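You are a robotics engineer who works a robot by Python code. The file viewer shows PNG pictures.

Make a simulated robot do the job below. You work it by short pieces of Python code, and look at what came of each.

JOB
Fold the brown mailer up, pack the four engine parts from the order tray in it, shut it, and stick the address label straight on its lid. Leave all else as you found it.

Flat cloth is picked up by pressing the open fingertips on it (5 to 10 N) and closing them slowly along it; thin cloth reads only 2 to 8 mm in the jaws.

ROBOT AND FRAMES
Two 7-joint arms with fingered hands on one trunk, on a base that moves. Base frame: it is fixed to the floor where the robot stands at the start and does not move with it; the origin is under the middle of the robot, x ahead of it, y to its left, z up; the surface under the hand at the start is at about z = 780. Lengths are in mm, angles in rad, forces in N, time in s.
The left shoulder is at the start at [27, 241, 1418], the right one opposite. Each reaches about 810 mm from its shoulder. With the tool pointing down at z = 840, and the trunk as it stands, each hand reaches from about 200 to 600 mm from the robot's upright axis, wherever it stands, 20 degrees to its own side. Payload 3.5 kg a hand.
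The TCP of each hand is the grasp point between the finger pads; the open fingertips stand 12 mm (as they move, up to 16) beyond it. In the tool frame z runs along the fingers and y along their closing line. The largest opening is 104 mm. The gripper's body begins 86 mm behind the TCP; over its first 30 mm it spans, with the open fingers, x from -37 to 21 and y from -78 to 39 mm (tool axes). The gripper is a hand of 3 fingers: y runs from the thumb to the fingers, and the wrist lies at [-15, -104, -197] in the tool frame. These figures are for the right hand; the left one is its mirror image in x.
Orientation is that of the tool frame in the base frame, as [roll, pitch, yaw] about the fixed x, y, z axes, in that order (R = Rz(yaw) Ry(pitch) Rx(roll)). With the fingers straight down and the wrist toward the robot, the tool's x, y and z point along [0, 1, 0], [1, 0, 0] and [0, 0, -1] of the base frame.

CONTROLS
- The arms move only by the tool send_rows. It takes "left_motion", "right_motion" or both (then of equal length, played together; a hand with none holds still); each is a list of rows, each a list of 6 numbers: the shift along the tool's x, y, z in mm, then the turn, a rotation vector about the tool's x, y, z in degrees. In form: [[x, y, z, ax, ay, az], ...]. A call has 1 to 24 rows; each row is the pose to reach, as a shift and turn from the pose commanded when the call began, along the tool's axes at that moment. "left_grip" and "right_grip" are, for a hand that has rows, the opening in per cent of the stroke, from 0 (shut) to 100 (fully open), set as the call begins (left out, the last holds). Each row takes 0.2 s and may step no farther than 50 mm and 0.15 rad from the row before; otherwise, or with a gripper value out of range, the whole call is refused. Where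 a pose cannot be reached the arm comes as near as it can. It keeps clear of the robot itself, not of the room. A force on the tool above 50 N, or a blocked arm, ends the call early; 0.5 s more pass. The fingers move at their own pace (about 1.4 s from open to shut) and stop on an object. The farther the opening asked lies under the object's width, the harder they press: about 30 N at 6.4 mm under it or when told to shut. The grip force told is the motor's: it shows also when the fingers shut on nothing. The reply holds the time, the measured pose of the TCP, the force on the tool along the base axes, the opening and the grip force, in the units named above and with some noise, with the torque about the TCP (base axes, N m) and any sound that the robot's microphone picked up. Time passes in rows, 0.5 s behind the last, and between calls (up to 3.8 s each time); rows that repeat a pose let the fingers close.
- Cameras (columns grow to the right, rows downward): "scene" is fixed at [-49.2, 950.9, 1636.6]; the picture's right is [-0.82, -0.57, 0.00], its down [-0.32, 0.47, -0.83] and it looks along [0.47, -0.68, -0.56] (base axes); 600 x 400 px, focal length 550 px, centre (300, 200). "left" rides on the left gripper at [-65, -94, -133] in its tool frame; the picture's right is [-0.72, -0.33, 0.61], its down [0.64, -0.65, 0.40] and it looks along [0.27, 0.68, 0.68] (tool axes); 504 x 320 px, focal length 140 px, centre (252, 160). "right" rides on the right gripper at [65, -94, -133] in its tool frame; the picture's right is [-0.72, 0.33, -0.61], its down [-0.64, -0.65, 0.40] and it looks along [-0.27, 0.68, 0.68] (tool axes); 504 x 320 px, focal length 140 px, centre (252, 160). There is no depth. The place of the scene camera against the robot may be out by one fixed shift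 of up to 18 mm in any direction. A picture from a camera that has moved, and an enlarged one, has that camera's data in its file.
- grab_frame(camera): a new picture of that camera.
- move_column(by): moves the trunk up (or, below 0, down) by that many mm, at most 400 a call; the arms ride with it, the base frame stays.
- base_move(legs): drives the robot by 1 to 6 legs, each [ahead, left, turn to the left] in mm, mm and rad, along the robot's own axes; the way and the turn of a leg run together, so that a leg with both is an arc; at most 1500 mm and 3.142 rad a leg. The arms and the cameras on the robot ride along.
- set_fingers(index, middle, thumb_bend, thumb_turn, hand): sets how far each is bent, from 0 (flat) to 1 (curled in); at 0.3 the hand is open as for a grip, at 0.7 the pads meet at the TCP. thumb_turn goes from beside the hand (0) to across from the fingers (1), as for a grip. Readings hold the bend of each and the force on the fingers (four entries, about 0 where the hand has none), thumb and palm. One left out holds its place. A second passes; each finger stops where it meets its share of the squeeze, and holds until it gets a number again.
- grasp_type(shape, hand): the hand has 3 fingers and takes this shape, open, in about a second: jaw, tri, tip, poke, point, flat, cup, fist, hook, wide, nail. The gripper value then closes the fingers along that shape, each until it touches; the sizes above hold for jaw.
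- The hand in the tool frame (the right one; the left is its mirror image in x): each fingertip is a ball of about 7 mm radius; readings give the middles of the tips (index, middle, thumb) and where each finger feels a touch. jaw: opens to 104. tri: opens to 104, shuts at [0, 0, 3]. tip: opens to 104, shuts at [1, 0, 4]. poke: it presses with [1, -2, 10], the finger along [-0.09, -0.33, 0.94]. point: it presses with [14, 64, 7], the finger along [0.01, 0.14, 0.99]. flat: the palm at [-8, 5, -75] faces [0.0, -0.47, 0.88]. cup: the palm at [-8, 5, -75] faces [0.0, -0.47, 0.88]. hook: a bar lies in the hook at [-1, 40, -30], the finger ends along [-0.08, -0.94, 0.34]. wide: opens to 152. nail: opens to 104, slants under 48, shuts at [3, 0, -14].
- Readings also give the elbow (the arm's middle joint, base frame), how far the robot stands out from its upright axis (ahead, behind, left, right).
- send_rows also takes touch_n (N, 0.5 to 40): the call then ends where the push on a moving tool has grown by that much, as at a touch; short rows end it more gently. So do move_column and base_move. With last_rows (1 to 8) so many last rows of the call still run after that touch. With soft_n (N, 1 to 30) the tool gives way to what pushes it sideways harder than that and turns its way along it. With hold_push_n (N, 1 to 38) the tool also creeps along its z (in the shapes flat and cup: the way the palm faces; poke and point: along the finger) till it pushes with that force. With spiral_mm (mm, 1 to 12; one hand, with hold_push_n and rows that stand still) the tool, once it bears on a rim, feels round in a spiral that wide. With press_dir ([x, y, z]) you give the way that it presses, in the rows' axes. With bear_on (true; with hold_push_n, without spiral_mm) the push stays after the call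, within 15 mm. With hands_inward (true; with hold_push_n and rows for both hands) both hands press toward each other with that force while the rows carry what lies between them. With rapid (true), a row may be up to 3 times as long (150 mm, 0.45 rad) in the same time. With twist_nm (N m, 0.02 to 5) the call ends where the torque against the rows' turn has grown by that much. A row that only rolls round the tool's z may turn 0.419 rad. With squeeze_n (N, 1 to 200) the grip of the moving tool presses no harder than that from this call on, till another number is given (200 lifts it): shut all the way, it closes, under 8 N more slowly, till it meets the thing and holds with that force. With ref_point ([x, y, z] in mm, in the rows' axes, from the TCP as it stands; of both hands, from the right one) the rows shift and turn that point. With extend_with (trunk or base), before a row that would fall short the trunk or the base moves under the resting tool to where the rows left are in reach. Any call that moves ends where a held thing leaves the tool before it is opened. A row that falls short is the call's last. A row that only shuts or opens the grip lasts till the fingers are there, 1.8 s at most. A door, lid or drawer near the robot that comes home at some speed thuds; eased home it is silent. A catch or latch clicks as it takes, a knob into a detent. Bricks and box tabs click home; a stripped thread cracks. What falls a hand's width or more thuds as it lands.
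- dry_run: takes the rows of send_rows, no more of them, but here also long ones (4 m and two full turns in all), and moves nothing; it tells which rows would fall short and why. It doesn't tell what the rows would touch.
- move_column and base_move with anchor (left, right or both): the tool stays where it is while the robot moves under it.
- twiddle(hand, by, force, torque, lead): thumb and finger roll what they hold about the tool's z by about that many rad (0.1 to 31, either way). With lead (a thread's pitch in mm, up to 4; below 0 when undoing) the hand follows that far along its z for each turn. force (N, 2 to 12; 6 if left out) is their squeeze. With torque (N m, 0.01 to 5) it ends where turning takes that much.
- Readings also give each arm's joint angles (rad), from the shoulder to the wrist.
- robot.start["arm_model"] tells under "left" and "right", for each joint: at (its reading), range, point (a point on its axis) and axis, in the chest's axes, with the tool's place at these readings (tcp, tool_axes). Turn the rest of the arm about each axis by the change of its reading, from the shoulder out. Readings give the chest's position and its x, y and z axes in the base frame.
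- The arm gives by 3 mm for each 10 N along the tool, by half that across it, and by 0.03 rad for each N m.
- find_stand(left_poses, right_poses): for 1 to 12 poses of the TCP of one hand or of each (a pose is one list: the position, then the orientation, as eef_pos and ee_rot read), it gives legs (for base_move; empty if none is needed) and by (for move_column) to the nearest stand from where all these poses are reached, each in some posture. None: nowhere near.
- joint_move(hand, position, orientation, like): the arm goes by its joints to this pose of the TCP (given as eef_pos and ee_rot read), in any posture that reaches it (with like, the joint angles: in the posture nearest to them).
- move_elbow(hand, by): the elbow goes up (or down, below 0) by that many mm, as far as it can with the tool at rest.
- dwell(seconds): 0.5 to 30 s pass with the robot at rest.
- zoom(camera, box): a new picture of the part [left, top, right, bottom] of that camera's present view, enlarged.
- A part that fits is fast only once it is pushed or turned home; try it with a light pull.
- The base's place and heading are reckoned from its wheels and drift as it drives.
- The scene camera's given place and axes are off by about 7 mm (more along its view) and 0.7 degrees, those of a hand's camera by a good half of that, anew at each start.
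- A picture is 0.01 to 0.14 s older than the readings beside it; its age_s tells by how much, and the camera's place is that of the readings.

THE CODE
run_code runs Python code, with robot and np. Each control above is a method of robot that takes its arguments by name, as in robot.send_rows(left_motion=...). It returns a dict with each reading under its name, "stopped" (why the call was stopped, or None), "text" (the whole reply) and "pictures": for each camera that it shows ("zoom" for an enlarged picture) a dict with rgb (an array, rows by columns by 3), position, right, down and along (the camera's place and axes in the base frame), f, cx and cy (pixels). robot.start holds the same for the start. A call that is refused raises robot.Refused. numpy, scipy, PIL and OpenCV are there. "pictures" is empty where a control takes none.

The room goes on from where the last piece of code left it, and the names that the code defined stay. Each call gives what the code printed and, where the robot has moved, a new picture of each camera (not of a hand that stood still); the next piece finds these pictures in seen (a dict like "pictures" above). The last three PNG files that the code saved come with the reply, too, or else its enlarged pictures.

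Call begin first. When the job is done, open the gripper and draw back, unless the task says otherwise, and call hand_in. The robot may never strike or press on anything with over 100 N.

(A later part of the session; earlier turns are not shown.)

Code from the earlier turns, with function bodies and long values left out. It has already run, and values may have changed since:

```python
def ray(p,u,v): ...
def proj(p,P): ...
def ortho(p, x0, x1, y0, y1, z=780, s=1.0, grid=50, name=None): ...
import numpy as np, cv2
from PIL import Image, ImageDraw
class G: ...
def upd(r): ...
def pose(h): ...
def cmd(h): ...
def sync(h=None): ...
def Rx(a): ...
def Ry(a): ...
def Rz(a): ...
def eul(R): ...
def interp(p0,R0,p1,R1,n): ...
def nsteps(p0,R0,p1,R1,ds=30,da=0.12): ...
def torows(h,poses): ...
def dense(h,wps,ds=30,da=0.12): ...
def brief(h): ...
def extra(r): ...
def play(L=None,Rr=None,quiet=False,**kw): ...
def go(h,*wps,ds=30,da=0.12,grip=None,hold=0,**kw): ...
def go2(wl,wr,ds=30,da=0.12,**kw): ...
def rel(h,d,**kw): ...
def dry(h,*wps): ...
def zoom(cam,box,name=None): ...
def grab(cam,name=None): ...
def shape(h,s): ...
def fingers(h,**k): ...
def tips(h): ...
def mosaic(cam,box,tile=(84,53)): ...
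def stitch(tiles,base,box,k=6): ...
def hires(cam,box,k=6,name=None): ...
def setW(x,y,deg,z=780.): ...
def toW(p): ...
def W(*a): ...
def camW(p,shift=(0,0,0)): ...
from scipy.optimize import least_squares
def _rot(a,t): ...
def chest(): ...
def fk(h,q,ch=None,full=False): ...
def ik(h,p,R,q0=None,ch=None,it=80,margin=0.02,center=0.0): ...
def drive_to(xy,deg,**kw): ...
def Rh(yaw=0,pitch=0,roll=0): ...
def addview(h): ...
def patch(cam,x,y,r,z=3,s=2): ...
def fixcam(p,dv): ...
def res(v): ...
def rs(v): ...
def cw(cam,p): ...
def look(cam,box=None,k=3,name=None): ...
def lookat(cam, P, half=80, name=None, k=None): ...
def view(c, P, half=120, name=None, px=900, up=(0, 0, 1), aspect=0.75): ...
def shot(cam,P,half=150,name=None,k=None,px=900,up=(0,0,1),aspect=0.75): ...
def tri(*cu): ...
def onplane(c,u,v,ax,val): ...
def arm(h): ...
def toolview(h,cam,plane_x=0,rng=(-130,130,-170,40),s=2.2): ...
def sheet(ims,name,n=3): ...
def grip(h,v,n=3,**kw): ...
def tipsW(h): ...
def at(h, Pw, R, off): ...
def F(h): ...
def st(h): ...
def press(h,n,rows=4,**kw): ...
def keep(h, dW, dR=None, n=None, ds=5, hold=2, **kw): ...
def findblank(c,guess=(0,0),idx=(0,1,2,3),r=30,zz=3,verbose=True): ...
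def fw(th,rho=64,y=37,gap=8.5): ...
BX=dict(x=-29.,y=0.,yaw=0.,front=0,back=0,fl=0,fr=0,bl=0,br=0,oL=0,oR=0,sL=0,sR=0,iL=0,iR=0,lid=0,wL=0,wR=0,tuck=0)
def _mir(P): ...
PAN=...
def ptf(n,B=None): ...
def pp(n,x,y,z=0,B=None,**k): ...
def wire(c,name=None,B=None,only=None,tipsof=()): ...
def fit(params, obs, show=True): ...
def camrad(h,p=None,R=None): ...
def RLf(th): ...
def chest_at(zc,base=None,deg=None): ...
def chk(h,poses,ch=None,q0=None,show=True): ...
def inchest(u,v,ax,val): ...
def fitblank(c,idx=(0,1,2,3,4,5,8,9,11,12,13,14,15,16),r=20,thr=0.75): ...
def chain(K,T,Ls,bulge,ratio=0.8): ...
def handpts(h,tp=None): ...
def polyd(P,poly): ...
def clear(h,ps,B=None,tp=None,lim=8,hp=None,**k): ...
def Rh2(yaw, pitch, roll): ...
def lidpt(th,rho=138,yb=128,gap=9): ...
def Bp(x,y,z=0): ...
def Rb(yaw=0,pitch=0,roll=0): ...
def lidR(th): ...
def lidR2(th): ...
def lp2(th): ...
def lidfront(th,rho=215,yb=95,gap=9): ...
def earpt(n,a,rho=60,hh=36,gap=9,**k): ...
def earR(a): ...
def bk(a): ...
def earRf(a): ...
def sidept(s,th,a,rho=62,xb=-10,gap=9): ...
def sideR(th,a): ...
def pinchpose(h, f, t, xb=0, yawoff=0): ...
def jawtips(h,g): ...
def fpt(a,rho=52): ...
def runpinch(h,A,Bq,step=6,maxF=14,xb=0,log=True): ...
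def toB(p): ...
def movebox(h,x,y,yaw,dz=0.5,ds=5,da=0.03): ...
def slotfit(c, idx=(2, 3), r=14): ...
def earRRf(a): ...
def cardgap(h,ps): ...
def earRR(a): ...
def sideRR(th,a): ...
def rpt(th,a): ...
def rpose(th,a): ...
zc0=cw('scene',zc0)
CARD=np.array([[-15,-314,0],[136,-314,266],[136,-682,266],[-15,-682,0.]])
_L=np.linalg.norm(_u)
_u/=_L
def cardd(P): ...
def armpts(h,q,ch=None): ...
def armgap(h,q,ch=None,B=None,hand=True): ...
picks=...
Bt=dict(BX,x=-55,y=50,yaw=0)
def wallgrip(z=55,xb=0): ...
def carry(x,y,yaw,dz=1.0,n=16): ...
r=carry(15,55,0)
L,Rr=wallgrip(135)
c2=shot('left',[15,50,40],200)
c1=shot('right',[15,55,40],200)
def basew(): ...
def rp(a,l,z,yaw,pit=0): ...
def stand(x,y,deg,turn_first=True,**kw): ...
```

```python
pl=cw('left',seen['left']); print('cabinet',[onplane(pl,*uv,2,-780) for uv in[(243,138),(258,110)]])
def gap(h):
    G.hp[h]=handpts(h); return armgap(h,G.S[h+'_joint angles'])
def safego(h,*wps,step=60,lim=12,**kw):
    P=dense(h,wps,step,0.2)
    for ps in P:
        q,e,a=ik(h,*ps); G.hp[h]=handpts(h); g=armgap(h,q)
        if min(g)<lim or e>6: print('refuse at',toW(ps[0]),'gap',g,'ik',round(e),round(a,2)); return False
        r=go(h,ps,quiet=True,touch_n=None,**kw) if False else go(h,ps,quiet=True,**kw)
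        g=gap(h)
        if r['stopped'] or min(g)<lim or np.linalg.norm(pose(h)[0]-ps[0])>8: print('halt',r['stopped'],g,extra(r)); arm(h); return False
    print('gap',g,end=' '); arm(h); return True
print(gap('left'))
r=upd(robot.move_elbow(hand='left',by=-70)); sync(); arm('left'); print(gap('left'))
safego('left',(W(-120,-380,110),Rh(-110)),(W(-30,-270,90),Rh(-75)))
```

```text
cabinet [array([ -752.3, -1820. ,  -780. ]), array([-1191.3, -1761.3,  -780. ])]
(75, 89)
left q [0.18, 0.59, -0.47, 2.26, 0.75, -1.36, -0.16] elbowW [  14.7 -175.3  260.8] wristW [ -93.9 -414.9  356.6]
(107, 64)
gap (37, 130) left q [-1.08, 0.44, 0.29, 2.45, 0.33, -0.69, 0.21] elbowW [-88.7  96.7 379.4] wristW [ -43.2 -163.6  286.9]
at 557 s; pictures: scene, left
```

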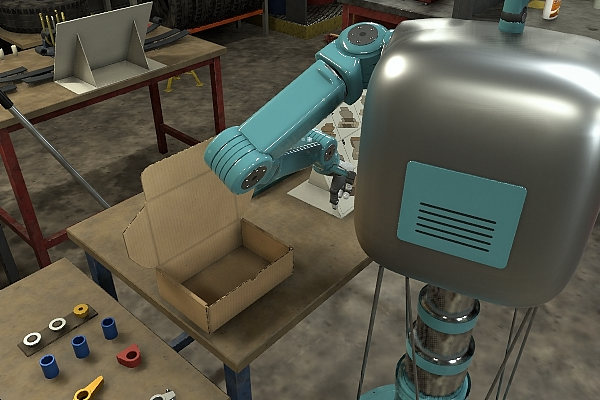

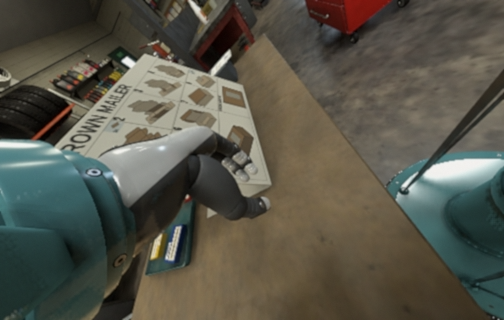

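```python
pl=look('left',[120,20,420,320],k=3)
ortho(pl,-220,460,-720,-140,z=1,s=1.6,grid=20,name='o1.png')
ortho(cw('scene',robot.start['pictures']['scene']),-220,460,-720,-140,z=1,s=1.6,grid=20,name='o2.png')
zs=zoom('scene',[300,150,400,230]); v=cw('scene',zs); I=Image.fromarray(v['rgb']); D=ImageDraw.Draw(I)
for t in tipsW('left'):
    u,w=proj(v,t); D.ellipse([u-13,w-13,u+13,w+13],outline='red')
I.save('z1.png')
```

```text
at 557 s; pictures: o1.png, o2.png, z1.png
```

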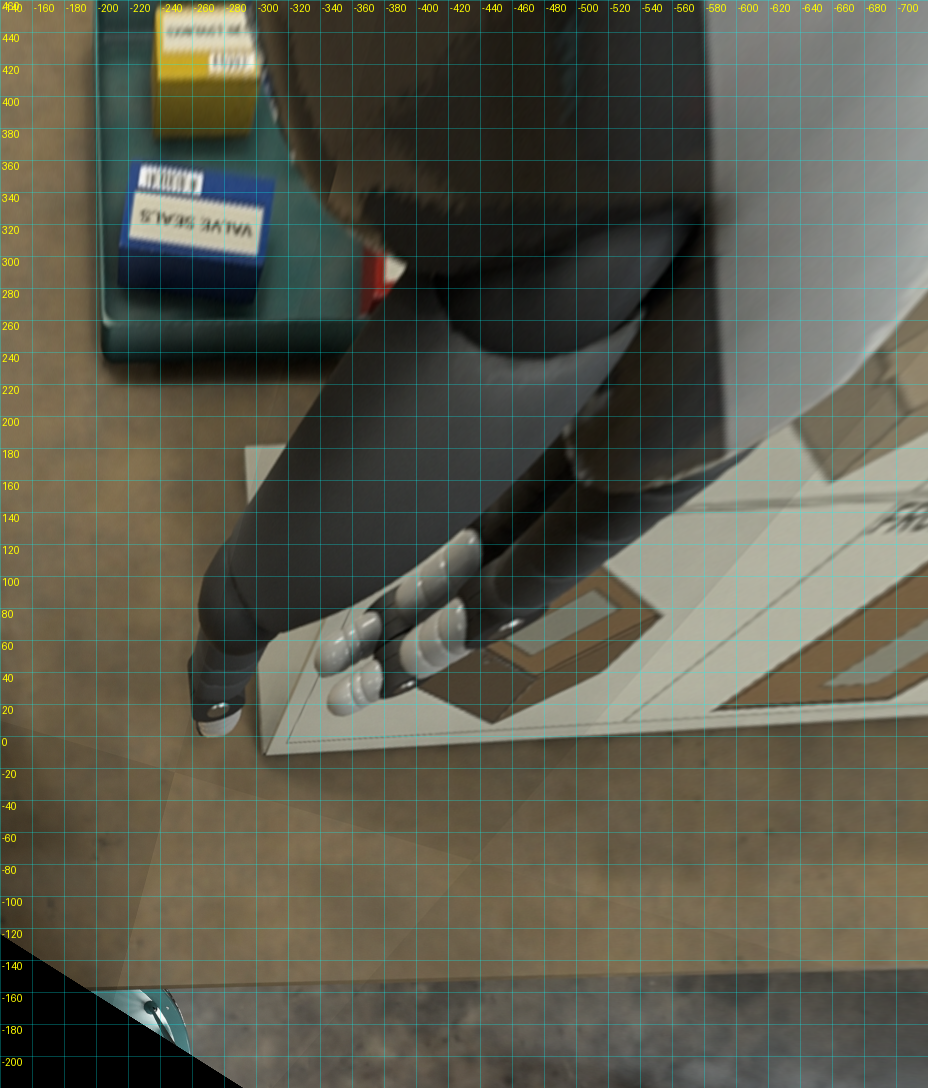

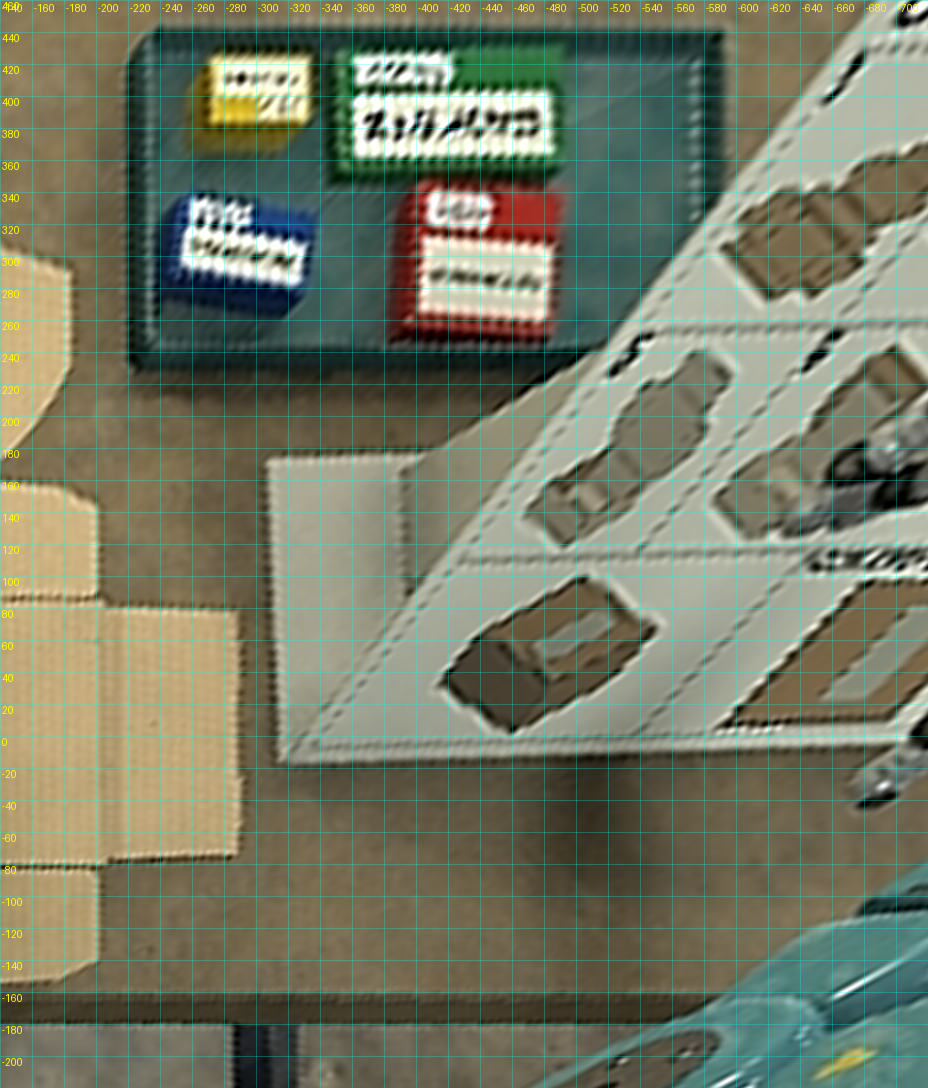

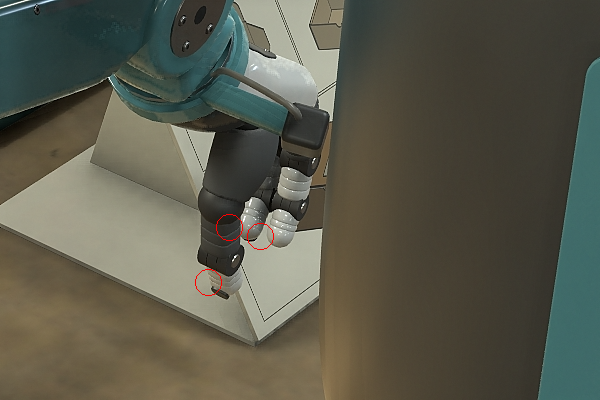

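```python
G.Wsc=(G.W0.copy(),G.WR.copy())
def cw(cam,p):
    q=fixcam(p,G.cal[cam])
    if cam!='scene': return camW(q)
    W0,WR=G.Wsc; q['position']=(q['position']-W0)@WR
    for k in('right','down','along'): q[k]=q[k]@WR
    return q
def reanchor(pairs,edge=()):
    # apparent = Rz(a) true + t
    def f(v):
        o=[]
        for T,A in pairs: o+=list((Rz(v[2])@[*T,0])[:2]+v[:2]-A)
        for A in edge: o.append(((np.array([*A,0])-[v[0],v[1],0])@Rz(v[2]))[0]+163)
        return o
    s=least_squares(f,[0.,0,0]); v=s.x; c=W(v[0],v[1],0); G.WR=G.WR@Rz(v[2]); G.W0=c; print('shift',v,'res',s.fun)
reanchor([((-17,-313),(-11,-306)),((173,-306),(181,-293))],[(-159,-200),(-145.5,-720)])
print(basew(),gap('left'))
safego('left',(W(80,-225,100),Rh(-50)),(W(200,-225,110),Rh(-30)),(W(290,-250,110),Rh(-25)),step=40)
pl=look('left',[150,20,504,320],k=3,name='z1.png')
```

```text
shift [-1.3  7.8  1.5] res [ 0.9  0.5 -1.3 -0.5 -0.1 -0.2]
(array([-397.8, -192.8]), np.float64(-74.59121988606293)) (42, 132)
refuse at [ 260.  -241.7  110. ] gap (40, 8) ik 0 0.0
at 564 s; pictures: scene, left, z1.png
```

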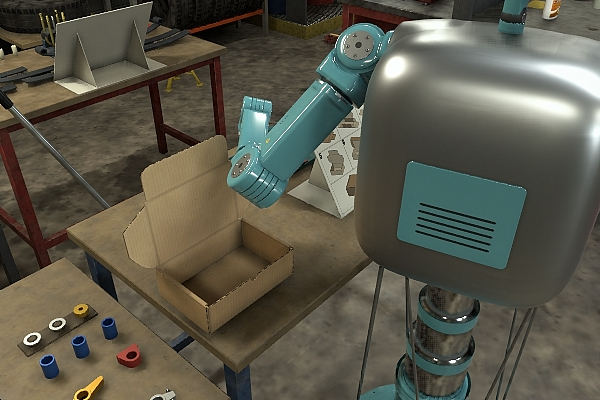

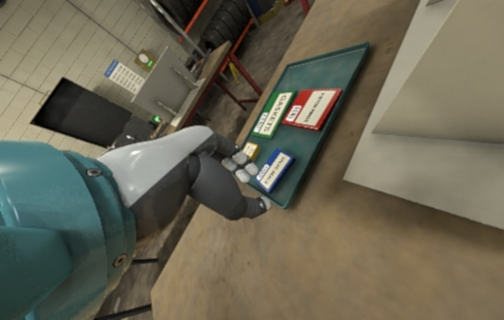

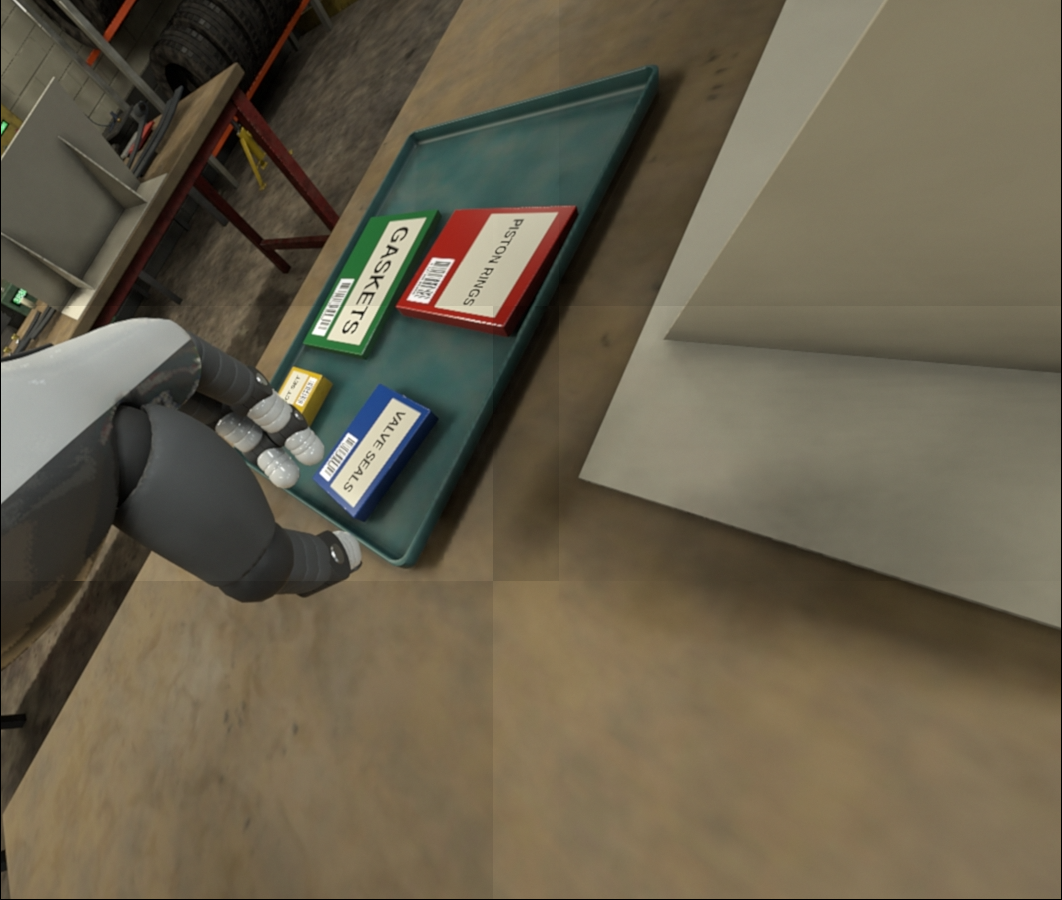

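```python
arm('left'); print(gap('left'),brief('left'))
ts=look('scene',[200,120,330,205],k=6)
def sp(u,v): return (zc0,u,v)
for n,a,b in[('red',(577,206),(525,192)),('red',(503,328),(425,239)),('red',(397,308),(331,187)),('red',(455,209),(431,143)),('green',(438,211),(416,134)),('green',(372,216),(336,100)),('green',(304,343),(191,174)),('green',(363,354),(272,210)),('blue',(381,384),(285,237)),('blue',(432,410),(332,268)),('blue',(356,518),(221,317)),('blue',(314,480),(173,281)),('yellow',(322,376),(217,208)),('yellow',(293,367),(174,188))]:
    print(n,*tri((pl,*a),sp(*b)))
def swivel(h,ps,ch=None,n=9):
    out=[];q0=np.array(G.S[h+'_joint angles'])
    for d in np.linspace(-1.2,1.2,n):
        q=q0.copy(); q[2]+=d; q[4]-=d*0.8; q,e,a=ik(h,*ps,q,ch)
        if e<3: out.append((toW(fk(h,q,ch,True)[2][3]).round().tolist(),armgap(h,q,ch)))
    return out
print(swivel('left',pose('left')))
print(swivel('left',(W(291,-278,60),Rh(-8))))
```

```text
left q [-0.65, 0.42, 0.85, 2.0, 0.54, -1.06, 0.39] elbowW [-58.4  20.3 299.3] wristW [ 144.8 -172.2  306.7]
(49, 19) left: p=[774.4 -37.2 890.9] F=[ 0.4 -0.5  0.4] T=[-0.01, 0.0, 0.01] w=35.8 gf=0.0 ff=[0.0, 0.1, 0.1, 0.0, 0.1, 0.0] W=[ 230.2 -232.   110.9]
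red [ 233.8 -467.1   14.7] 0.6179424927266493
red [ 238.2 -375.6   18.1] 0.25321722621491666
red [ 325.7 -381.2   18.8] 0.6087087221037463
red [ 332.  -482.7    7.2] 0.4166476534747213
green [ 342.1 -477.5   12.6] 0.3694197111935576
green [ 429.2 -488.5    3.2] 0.62340601707075
green [ 414.6 -339.3   12.1] 0.19661933844643345
green [ 339.1 -340.7   13.8] 0.6158586905442537
blue [ 305.8 -320.1   16.5] 0.7025005628962848
blue [ 256.5 -312.3   18.1] 0.45202525362085605
blue [ 268.9 -229.3   17.2] 0.41630071847609706
blue [ 317.5 -236.    18. ] 0.7547627477904424
yellow [ 360.  -311.8   20.6] 0.4234928073354372
yellow [ 401.1 -312.1   19.2] 0.4965971641293789
[([-23.0, 50.0, 353.0], (52, 9)), ([-15.0, 53.0, 366.0], (52, 8)), ([-33.0, 44.0, 339.0], (52, 10)), ([-48.0, 34.0, 318.0], (52, 13)), ([-59.0, 22.0, 300.0], (52, 17)), ([-66.0, 13.0, 290.0], (52, 21)), ([-75.0, 1.0, 277.0], (52, 26)), ([-89.0, -23.0, 257.0], (52, 35)), ([-104.0, -66.0, 234.0], (52, 40))]
[([69.0, -23.0, 372.0], (40, 1)), ([35.0, -26.0, 326.0], (40, 1)), ([6.0, -41.0, 291.0], (40, 20)), ([-15.0, -58.0, 269.0], (40, 17)), ([-26.0, -70.0, 258.0], (40, 17)), ([-32.0, -78.0, 252.0], (40, 18)), ([-40.0, -90.0, 244.0], (40, 21)), ([-52.0, -110.0, 234.0], (39, 27)), ([-67.0, -142.0, 224.0], (36, 39))]
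at 564 s; pictures: 1552_zoom.png, 1553_zoom.png, 1554_zoom.png
```

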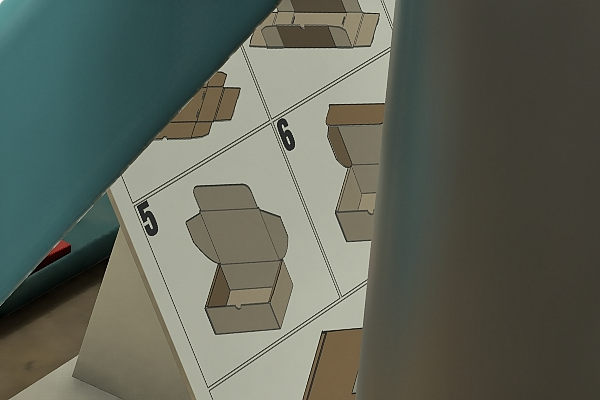

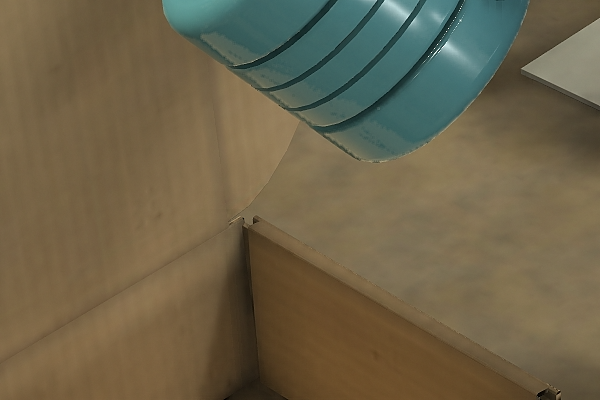

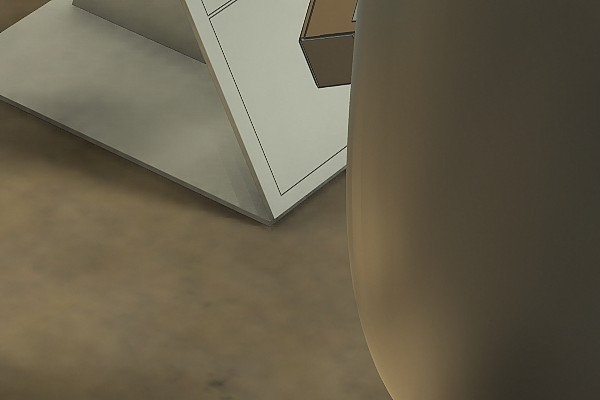

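```python
plA=look('left',[230,70,370,230],k=6)
r=upd(robot.move_elbow(hand='left',by=-70)); sync(); arm('left'); print(gap('left'))
safego('left',(W(300,-270,110),Rh(-30)),(W(330,-330,100),Rh(-50)),step=35)
plB=look('left',[200,60,440,300],k=4)
ortho(plA,210,450,-520,-200,z=17,s=3,grid=20,name='o1.png'); ortho(plB,210,450,-520,-200,z=17,s=3,grid=20,name='o2.png')
print(plA['position'],plB['position'])
```

```text
left q [-0.27, 0.16, 1.06, 2.0, 0.44, -1.29, -0.07] elbowW [-105.7  -70.1  231.9] wristW [ 144.7 -170.7  306.1]
(51, 39)
  !short left 3.3 0.006
gap (62, 28) left q [-0.01, 0.58, 0.84, 1.37, 0.7, -1.17, -0.42] elbowW [  21.8 -124.4  272.2] wristW [ 275.  -241.3  297.1]
[ 109.3 -248.1  244.7] [ 214.7 -297.9  236.5]
at 569 s; pictures: scene, left, o1.png, o2.png
```

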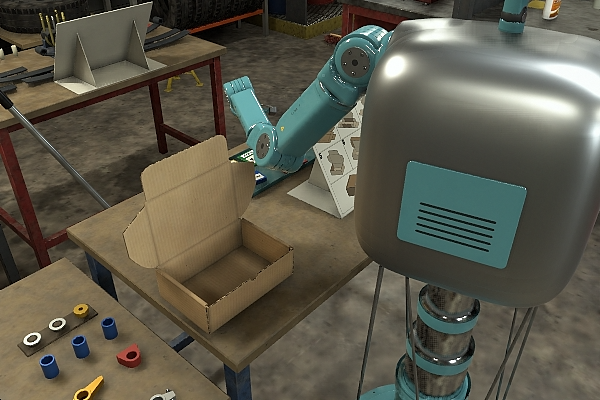

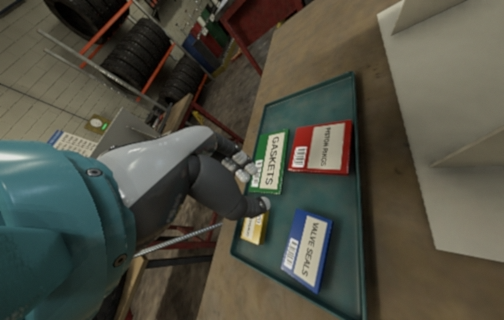

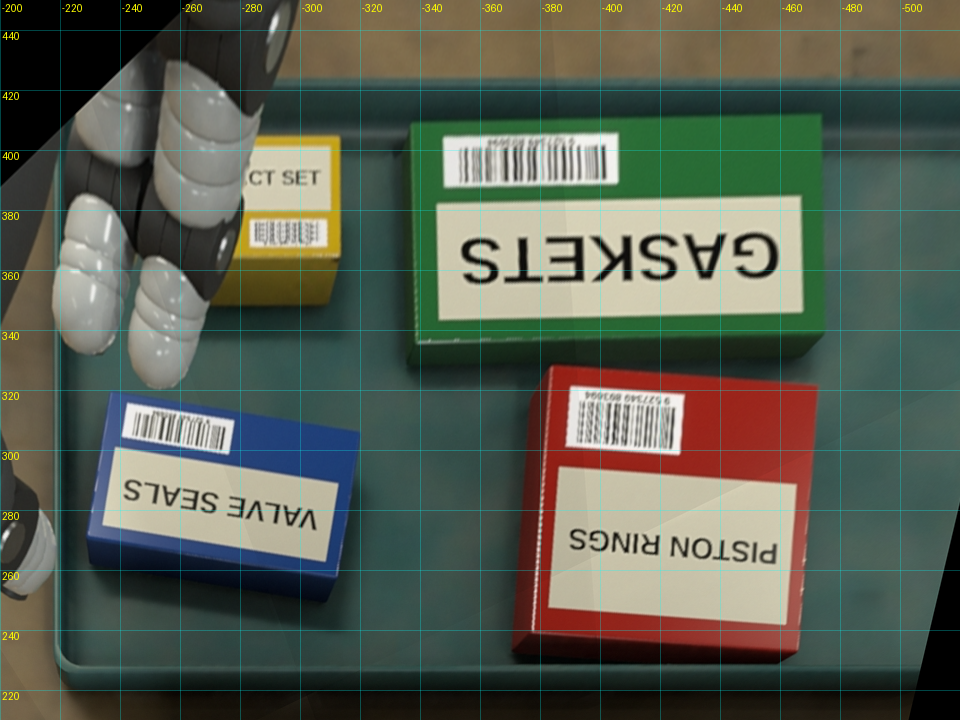

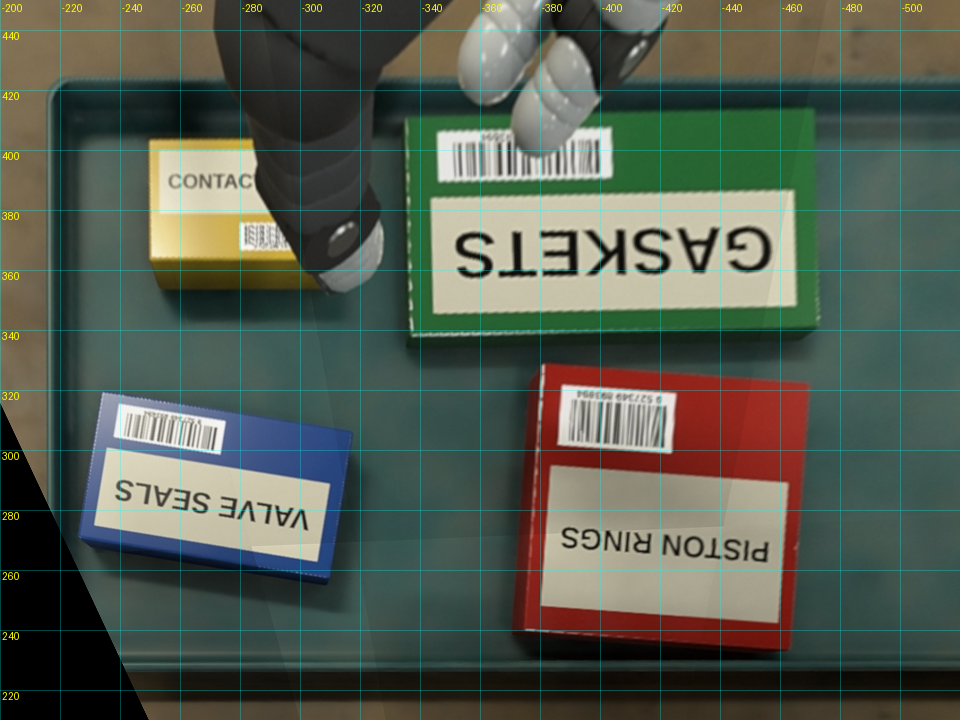

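```python
def topview(c,x,y,z,r=70,name=None,marks=()):
    I=ortho(c,x-r,x+r,y-r,y+r,z=z,s=5,grid=10); D=ImageDraw.Draw(I)
    for P in marks: u,v=(y+r-P[1])*5,(x+r-P[0])*5; D.ellipse([u-35,v-35,u+35,v+35],outline='red')
    if name: I.save(name)
    return I
Rbl=Rh(-8.6)
grip('left',72,n=2,quiet=True)
safego('left',(W(288.5,-272,70),Rbl),(W(288.5,-272,36),Rbl),step=30)
pl=look('left',[180,90,340,280],k=5); topview(pl,288,-273,17,name='o1.png',marks=tipsW('left')); st('left')
```

```text
gap (46, 34) left q [-0.0, 0.2, 0.96, 1.59, 0.03, -1.08, 0.25] elbowW [ -75.1 -146.5  221.4] wristW [ 188.3 -240.6  233. ]
left tipsW [[331.8, -284.5, 33.2], [334.6, -267.6, 32.7], [244.9, -266.5, 33.2]] F [-0.1  0.1  0.2] ff [0.0, 0.0, 0.1, 0.0, 0.0, 0.0]
at 575 s; pictures: scene, left, o1.png
```

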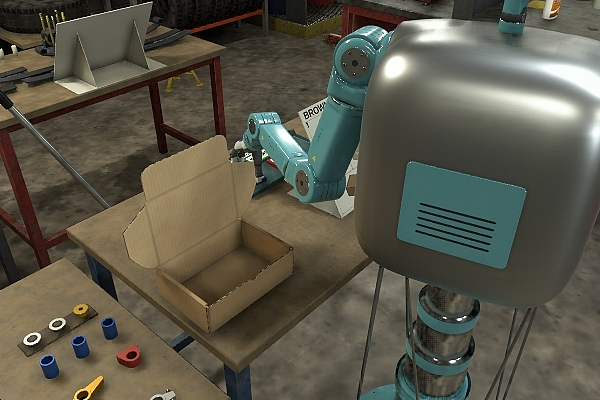

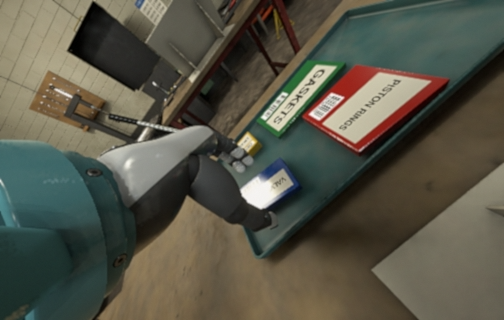

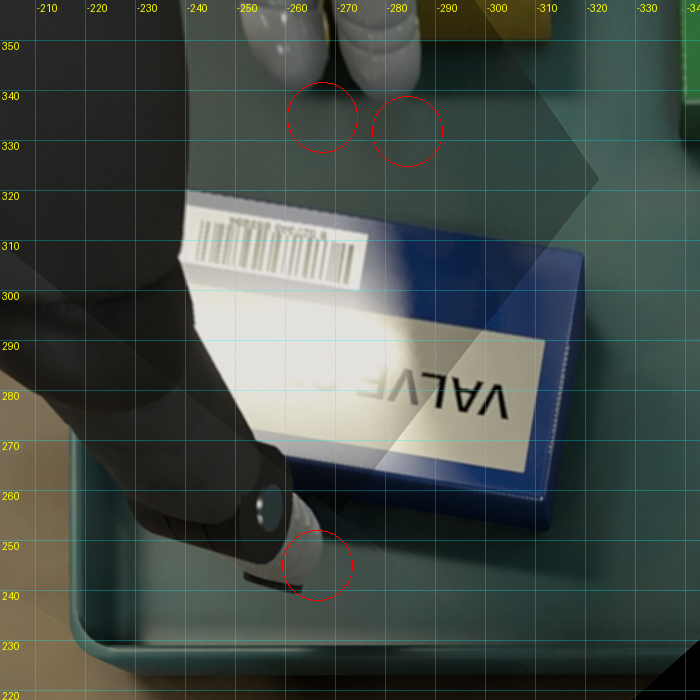

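```python
r=go('left',(W(288.5,-273.5,20),Rbl),ds=8,quiet=True)
r=go('left',(W(288.5,-273.5,11),Rbl),ds=2,touch_n=1.5,quiet=True); print(r['stopped']); st('left'); print(brief('left'))
keep('left',[0,0,1.2]); grip('left',0,n=7,squeeze_n=10,quiet=True); st('left'); print(G.S['left_width'])
r=rel('left',[0,0,70],ds=8,quiet=True); print(extra(r)); st('left'); print(G.S['left_width'])
c=shot('left',toW(pose('left')[0]),90,'z1.png')
```

```text
stopped in row 4 (left hand): the force on the tool changed by as much as was asked; the commanded pose now lies on the row's line, as far along as the tool got
left tipsW [[331.5, -285.7, 12.2], [335.6, -269.5, 11.1], [244.8, -266.9, 12.2]] F [-0.1 -0.2  0.7] ff [0.0, 0.5, 0.0, 0.0, 0.0, 0.1]
left: p=[828.4 -84.8 795.8] F=[-0.1 -0.2  0.7] T=[0.03, 0.0, 0.01] w=76.8 gf=0.1 ff=[0.0, 0.5, 0.0, 0.0, 0.0, 0.1] W=[ 288.9 -273.6   15.8]
left tipsW [[313.5, -282.5, 13.9], [315.5, -266.2, 13.5], [254.5, -268.2, 13.9]] F [-0.6  0.4  0. ] ff [6.0, 4.2, 0.0, 0.0, 10.1, 0.1]
42.4
left joints allow a turn about the tool's z of: [2.269, -2.443]
left tipsW [[312.7, -282.2, 84.3], [314.8, -266.0, 83.9], [253.8, -267.9, 84.3]] F [-0.4  0.6 -0.9] ff [6.1, 4.3, 0.0, 0.0, 10.3, 0.0]
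42.2
at 583 s; pictures: scene, left, z1.png
```

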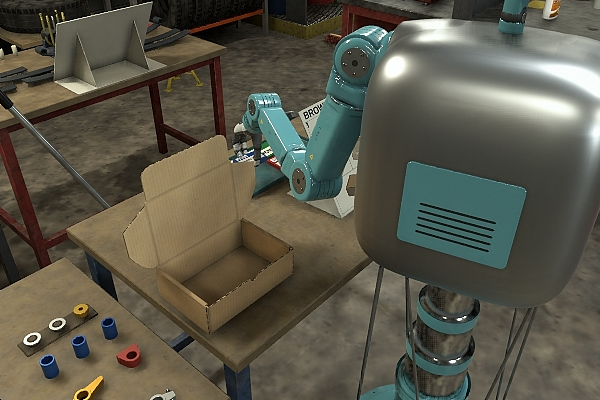

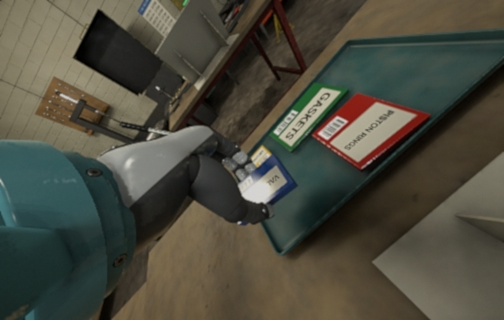

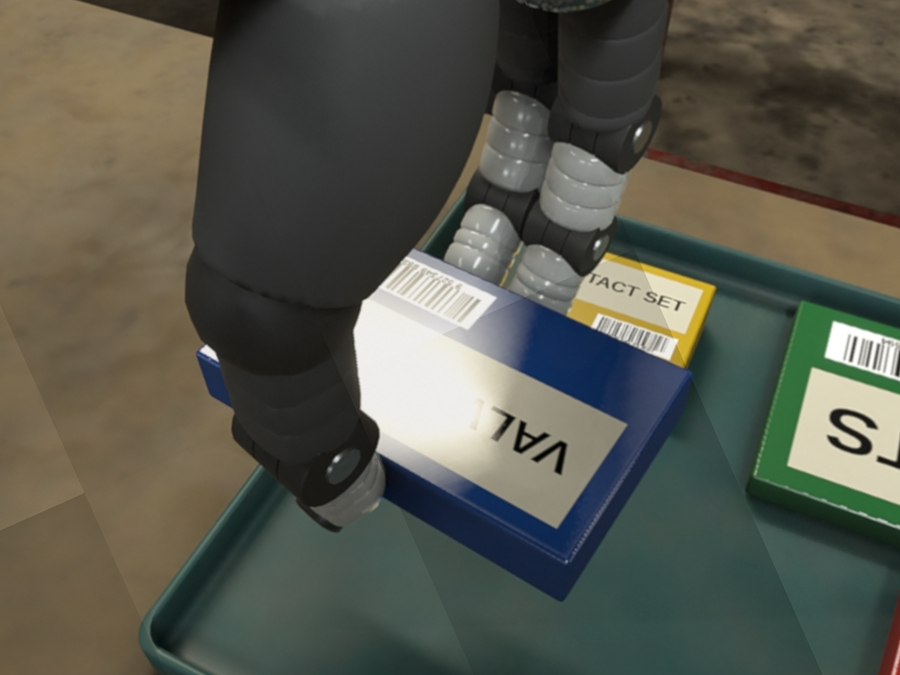

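```python
def simpath(h,wps,ch=None,step=50):
    q=np.array(G.S[h+'_joint angles']); G.hp[h]=handpts(h)
    for ps in dense(h,wps,step,0.2):
        q,e,a=ik(h,*ps,q,ch); print(toW(ps[0]).round(),'e',round(e),round(a,2),armgap(h,q,ch),'elb',toW(fk(h,q,ch,True)[2][3]).round(),q.round(1),clear(h,ps,lim=12))
toBox=[(W(200,-235,95),Rh(-25)),(W(80,-215,100),Rh(-50)),(W(-10,-180,112),Rh(-75)),(W(-10,-60,112),Rh(-85)),(W(10,60,112),Rh(-85)),(W(15,110,112),Rh(-85)),(W(15,110,20),Rh(-85))]
simpath('left',toBox)
dry('left',*toBox);
```

```text
[ 244. -254.   91.] e 0 0.0 (9, 41) elb [-103. -107.  221.] [-0.2  0.1  1.   1.9  0.2 -1.3  0.1] {}
[ 200. -235.   95.] e 0 0.0 (48, 44) elb [-139.  -70.  228.] [-0.3  0.1  1.   2.1  0.4 -1.3  0. ] {}
[ 160. -228.   97.] e 0 0.0 (80, 52) elb [-168.  -42.  239.] [-0.4 -0.   1.   2.2  0.5 -1.2 -0.1] {}
[ 120. -222.   98.] e 0 0.0 (69, 61) elb [-196.  -17.  256.] [-0.5 -0.1  1.   2.3  0.6 -1.2 -0.2] {}
[  80. -215.  100.] e 0 0.0 (61, 71) elb [-222.    6.  277.] [-0.7 -0.1  1.   2.3  0.7 -1.1 -0.4] {}
[  50. -203.  104.] e 0 0.0 (66, 76) elb [-236.   30.  303.] [-0.8 -0.2  0.9  2.4  0.9 -1.1 -0.5] {}
[  20. -192.  108.] e 0 0.0 (74, 85) elb [-249.   50.  330.] [-0.9 -0.2  0.9  2.4  1.  -1.  -0.7] {}
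[ -10. -180.  112.] e 0 0.0 (93, 97) elb [-260.   65.  357.] [-1.  -0.2  0.9  2.4  1.1 -1.  -0.9] {}
[ -10. -140.  112.] e 0 0.0 (129, 89) elb [-259.   82.  386.] [-1.1 -0.2  0.9  2.3  1.4 -1.  -1.1] {}
[ -10. -100.  112.] e 0 0.0 (166, 83) elb [-268.   80.  389.] [-1.1 -0.2  1.   2.2  1.5 -1.1 -1.3] {}
[-10. -60. 112.] e 0 0.0 (205, 77) elb [-269.   81.  391.] [-1.1 -0.2  1.1  2.1  1.6 -1.2 -1.5] {}
[ -3. -20. 112.] e 0 0.0 (242, 70) elb [-264.   83.  393.] [-1.1 -0.2  1.2  2.   1.7 -1.3 -1.6] {}
[  3.  20. 112.] e 0 0.0 (281, 63) elb [-255.   88.  394.] [-1.1 -0.2  1.2  1.8  1.8 -1.3 -1.7] {}
[ 10.  60. 112.] e 0 0.0 (320, 57) elb [-240.   93.  395.] [-1.1 -0.1  1.3  1.7  1.8 -1.4 -1.8] {}
[ 13.  85. 112.] e 0 0.0 (342, 58) elb [-231.   97.  396.] [-1.1 -0.1  1.3  1.6  1.8 -1.5 -1.9] {}
[ 15. 110. 112.] e 0 0.0 (342, 65) elb [-219.  100.  397.] [-1.1 -0.1  1.3  1.5  1.8 -1.5 -1.9] {}
[ 15. 110.  66.] e 0 0.0 (342, 50) elb [-205.   92.  374.] [-1.1 -0.   1.3  1.3  1.8 -1.5 -2. ] {}
[ 15. 110.  20.] e 0 0.0 (342, 35) elb [-186.   82.  351.] [-1.   0.   1.2  1.2  1.8 -1.4 -2.1] {'mid3-base': 6.0, 'th3-base': 6.2, 'idx3-base': 6.3}
every row is in reach
left fingertips at the last pose, as now bent (base frame): [[592.0, 302.0, 795.0], [609.0, 302.0, 795.0], [599.0, 362.0, 796.0]]
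at 583 s; pictures: scene
```

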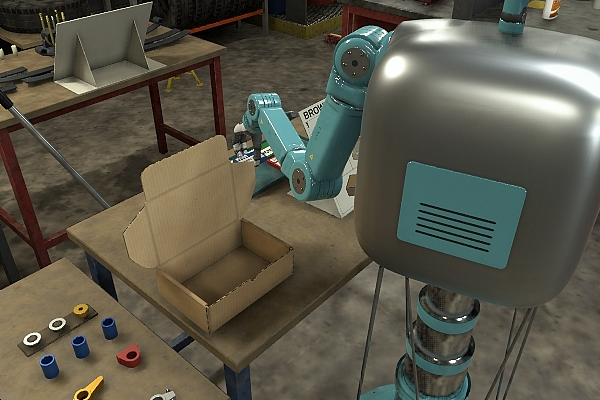

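```python
toBox=[(W(285,-238,92),Rh(-30)),(W(200,-225,95),Rh(-32)),(W(80,-215,100),Rh(-50)),(W(-10,-180,114),Rh(-75)),(W(-10,-60,114),Rh(-85)),(W(20,105,114),Rh(-87))]
ok=safego('left',*toBox,step=60); st('left'); print(G.S['left_width'])
c2=shot('left',[15,60,30],190); wire(c2,'z2.png')
c3=shot('scene',[15,60,60],190); wire(c3,'z3.png');
```

```text
!short left 5.0 0.003
gap (343, 57) left q [-1.16, -0.03, 1.28, 1.44, 1.88, -1.46, -1.98] elbowW [-209.9  105.5  406. ] wristW [ 29.  213.7 308. ]
left tipsW [[14.1, 84.3, 107.1], [31.5, 85.0, 108.6], [18.4, 144.4, 109.4]] F [ 0.  -0.3 -1.5] ff [5.1, 4.8, 0.1, 0.1, 10.1, 0.0]
42.3
at 595 s; pictures: scene, left, z2.png, z3.png
```

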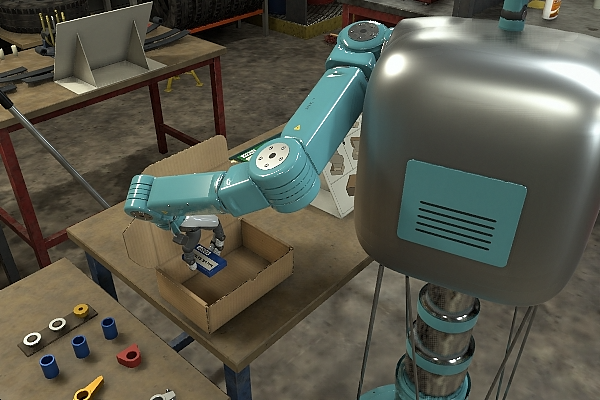

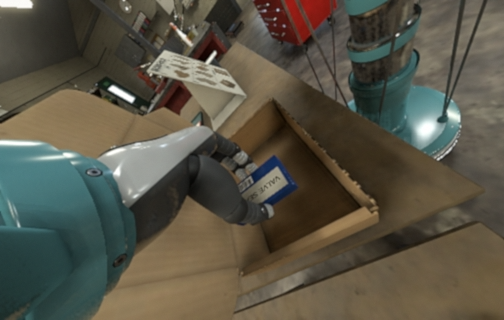

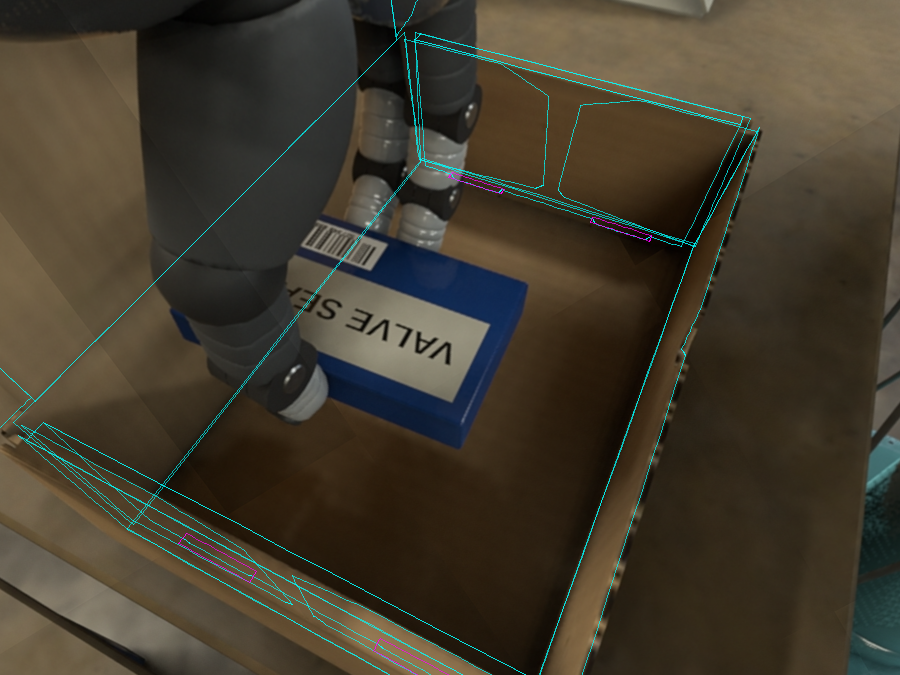

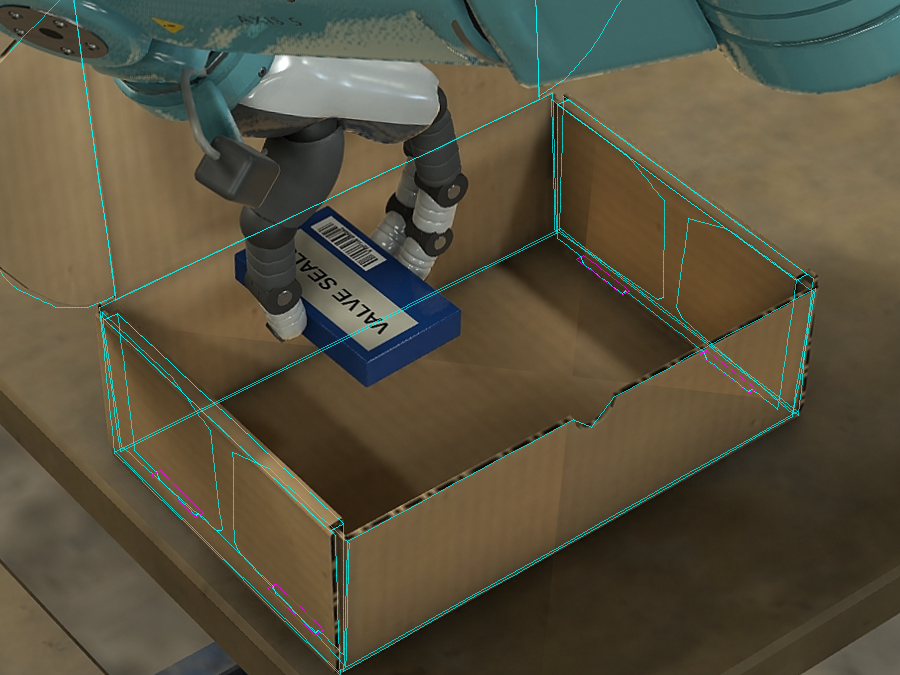

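```python
Rp=Rh(-89)
go('left',(W(30,109,100),Rp),(W(30,109,26),Rp),ds=15,quiet=True)
r=go('left',(W(30,109,10),Rp),ds=2,touch_n=2,quiet=True); print(r['stopped']); st('left')
r=grip('left',58,n=4,quiet=True); print(extra(r)); st('left')
go('left',(W(25,109,112),Rp),ds=15,quiet=True)
c3=shot('scene',[15,60,40],160,'z3.png')
back=[(W(-10,-60,114),Rh(-85)),(W(-10,-180,114),Rh(-75)),(W(80,-215,100),Rh(-50)),(W(200,-225,95),Rh(-35)),(W(290,-250,90),Rh(-40)),(W(290,-340,80),Rh(-75)),(W(281,-422,60),Rh(-94))]
simpath('left',back,step=70)
```

```text
!short left 3.5 0.002
stopped in row 8 (left hand): the force on the tool changed by as much as was asked; the commanded pose now lies on the row's line, as far along as the tool got
left tipsW [[25.2, 85.5, 11.0], [41.1, 85.7, 12.7], [29.6, 145.6, 12.6]] F [0.4 0.3 0.8] ff [5.5, 5.2, 0.0, 0.0, 10.6, 0.1]
left joints allow a turn about the tool's z of: [1.571, -0.873]
left tipsW [[23.0, 72.4, 11.2], [40.1, 74.0, 11.7], [27.4, 148.9, 12.7]] F [-0.  -0.7 -0.4] ff [0.0, 0.1, 0.0, 0.0, 0.0, 0.0]
[ 13.  52. 113.] e 0 0.0 (304, 49) elb [-239.   77.  364.] [-1.  -0.1  1.4  1.7  1.7 -1.6 -1.8] {}
[  2.  -4. 113.] e 0 0.0 (251, 63) elb [-264.   62.  355.] [-1.  -0.2  1.4  1.9  1.6 -1.5 -1.6] {}
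[-10. -60. 114.] e 0 0.0 (199, 77) elb [-282.   45.  345.] [-0.9 -0.3  1.3  2.1  1.5 -1.4 -1.5] {}
[ -10. -120.  114.] e 0 0.0 (142, 86) elb [-290.   25.  327.] [-0.8 -0.4  1.2  2.3  1.3 -1.4 -1.2] {}
[ -10. -180.  114.] e 0 0.0 (88, 97) elb [-292.   -1.  305.] [-0.7 -0.4  1.1  2.4  1.1 -1.3 -1. ] {}
[  20. -192.  109.] e 0 0.0 (69, 85) elb [-276.  -15.  285.] [-0.7 -0.3  1.1  2.4  1.  -1.3 -0.9] {}
[  50. -203.  105.] e 0 0.0 (62, 76) elb [-259.  -32.  266.] [-0.6 -0.3  1.1  2.4  0.9 -1.3 -0.7] {}
[  80. -215.  100.] e 0 0.0 (60, 71) elb [-242.  -54.  249.] [-0.5 -0.3  1.1  2.3  0.7 -1.3 -0.6] {}
[ 140. -220.   97.] e 0 0.0 (79, 49) elb [-191.  -71.  230.] [-0.3 -0.1  1.2  2.2  0.6 -1.3 -0.4] {}
[ 200. -225.   95.] e 0 0.0 (77, 34) elb [-141.  -93.  222.] [-0.2  0.   1.2  2.   0.5 -1.3 -0.3] {}
[ 245. -238.   92.] e 0 0.0 (65, 21) elb [-94. -99. 226.] [-0.2  0.2  1.1  1.9  0.5 -1.3 -0.4] {}
[ 290. -250.   90.] e 0 0.0 (72, 11) elb [ -48. -109.  237.] [-0.1  0.3  1.1  1.6  0.6 -1.3 -0.4] {}
[ 290. -273.   87.] e 0 0.0 (71, 11) elb [ -34. -110.  242.] [-0.1  0.4  1.1  1.6  0.7 -1.3 -0.6] {}
[ 290. -295.   85.] e 0 0.0 (71, 13) elb [ -18. -114.  249.] [-0.1  0.4  1.   1.5  0.7 -1.3 -0.7] {}
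[ 290. -318.   82.] e 0 0.0 (72, 15) elb [  -1. -121.  257.] [-0.   0.5  0.9  1.4  0.8 -1.3 -0.8] {}
[ 290. -340.   80.] e 0 0.0 (75, 22) elb [  17. -133.  267.] [ 0.   0.5  0.9  1.3  0.9 -1.3 -0.9] {}
[ 286. -381.   70.] e 0 0.0 (49, 38) elb [  36. -160.  278.] [ 0.1  0.6  0.7  1.1  0.9 -1.3 -1.1] {}
[ 281. -422.   60.] e 0 0.0 (20, 67) elb [  54. -196.  295.] [ 0.3  0.6  0.6  0.9  1.  -1.3 -1.2] {}
at 602 s; pictures: scene, left, z3.png
```

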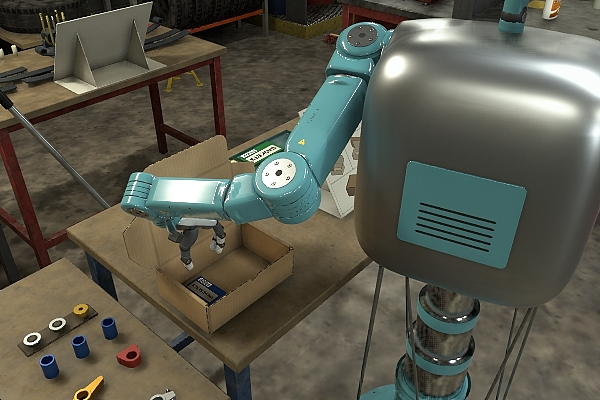

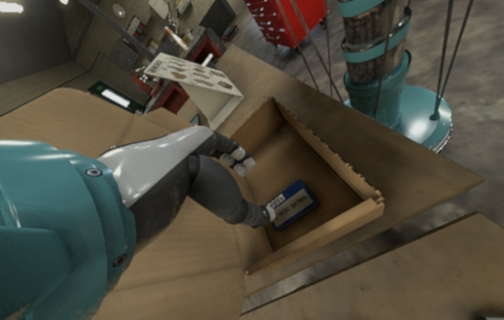

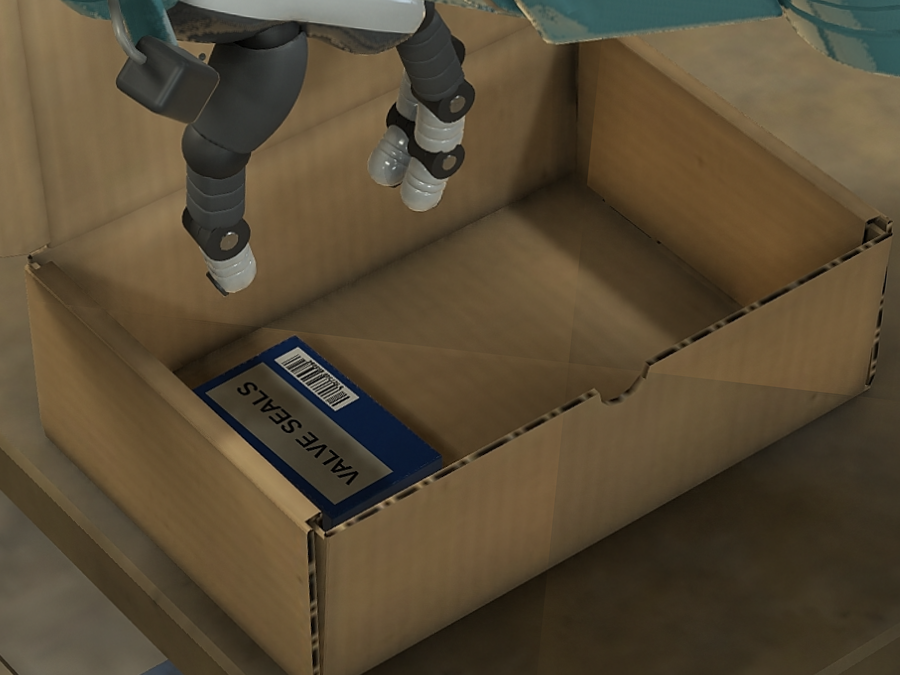

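```python
back=[(W(-10,-60,114),Rh(-85)),(W(-10,-180,114),Rh(-75)),(W(80,-215,100),Rh(-50)),(W(200,-235,95),Rh(-38)),(W(290,-285,90),Rh(-40)),(W(290,-360,80),Rh(-72))]
ok=safego('left',*back,step=60,lim=10)
grip('left',100,n=3,quiet=True)
Rr_=Rh(-91,0)
if ok: ok=safego('left',(W(282,-422,60),Rr_),(W(282,-422,38),Rr_),step=30,lim=8)
pl=look('left',[170,80,360,300],k=5); topview(pl,281,-422,17,r=80,name='o1.png',marks=tipsW('left')); st('left')
```

```text
!short left 3.3 0.004
refuse at [ 290. -285.   90.] gap (43, 7) ik 0 0.0
left tipsW [[286.1, -301.3, 90.4], [297.9, -288.2, 89.4], [198.7, -224.2, 92.4]] F [ 0.3 -0.2 -0.2] ff [0.0, 0.1, 0.0, 0.1, 0.1, 0.1]
at 622 s; pictures: scene, left, o1.png
```

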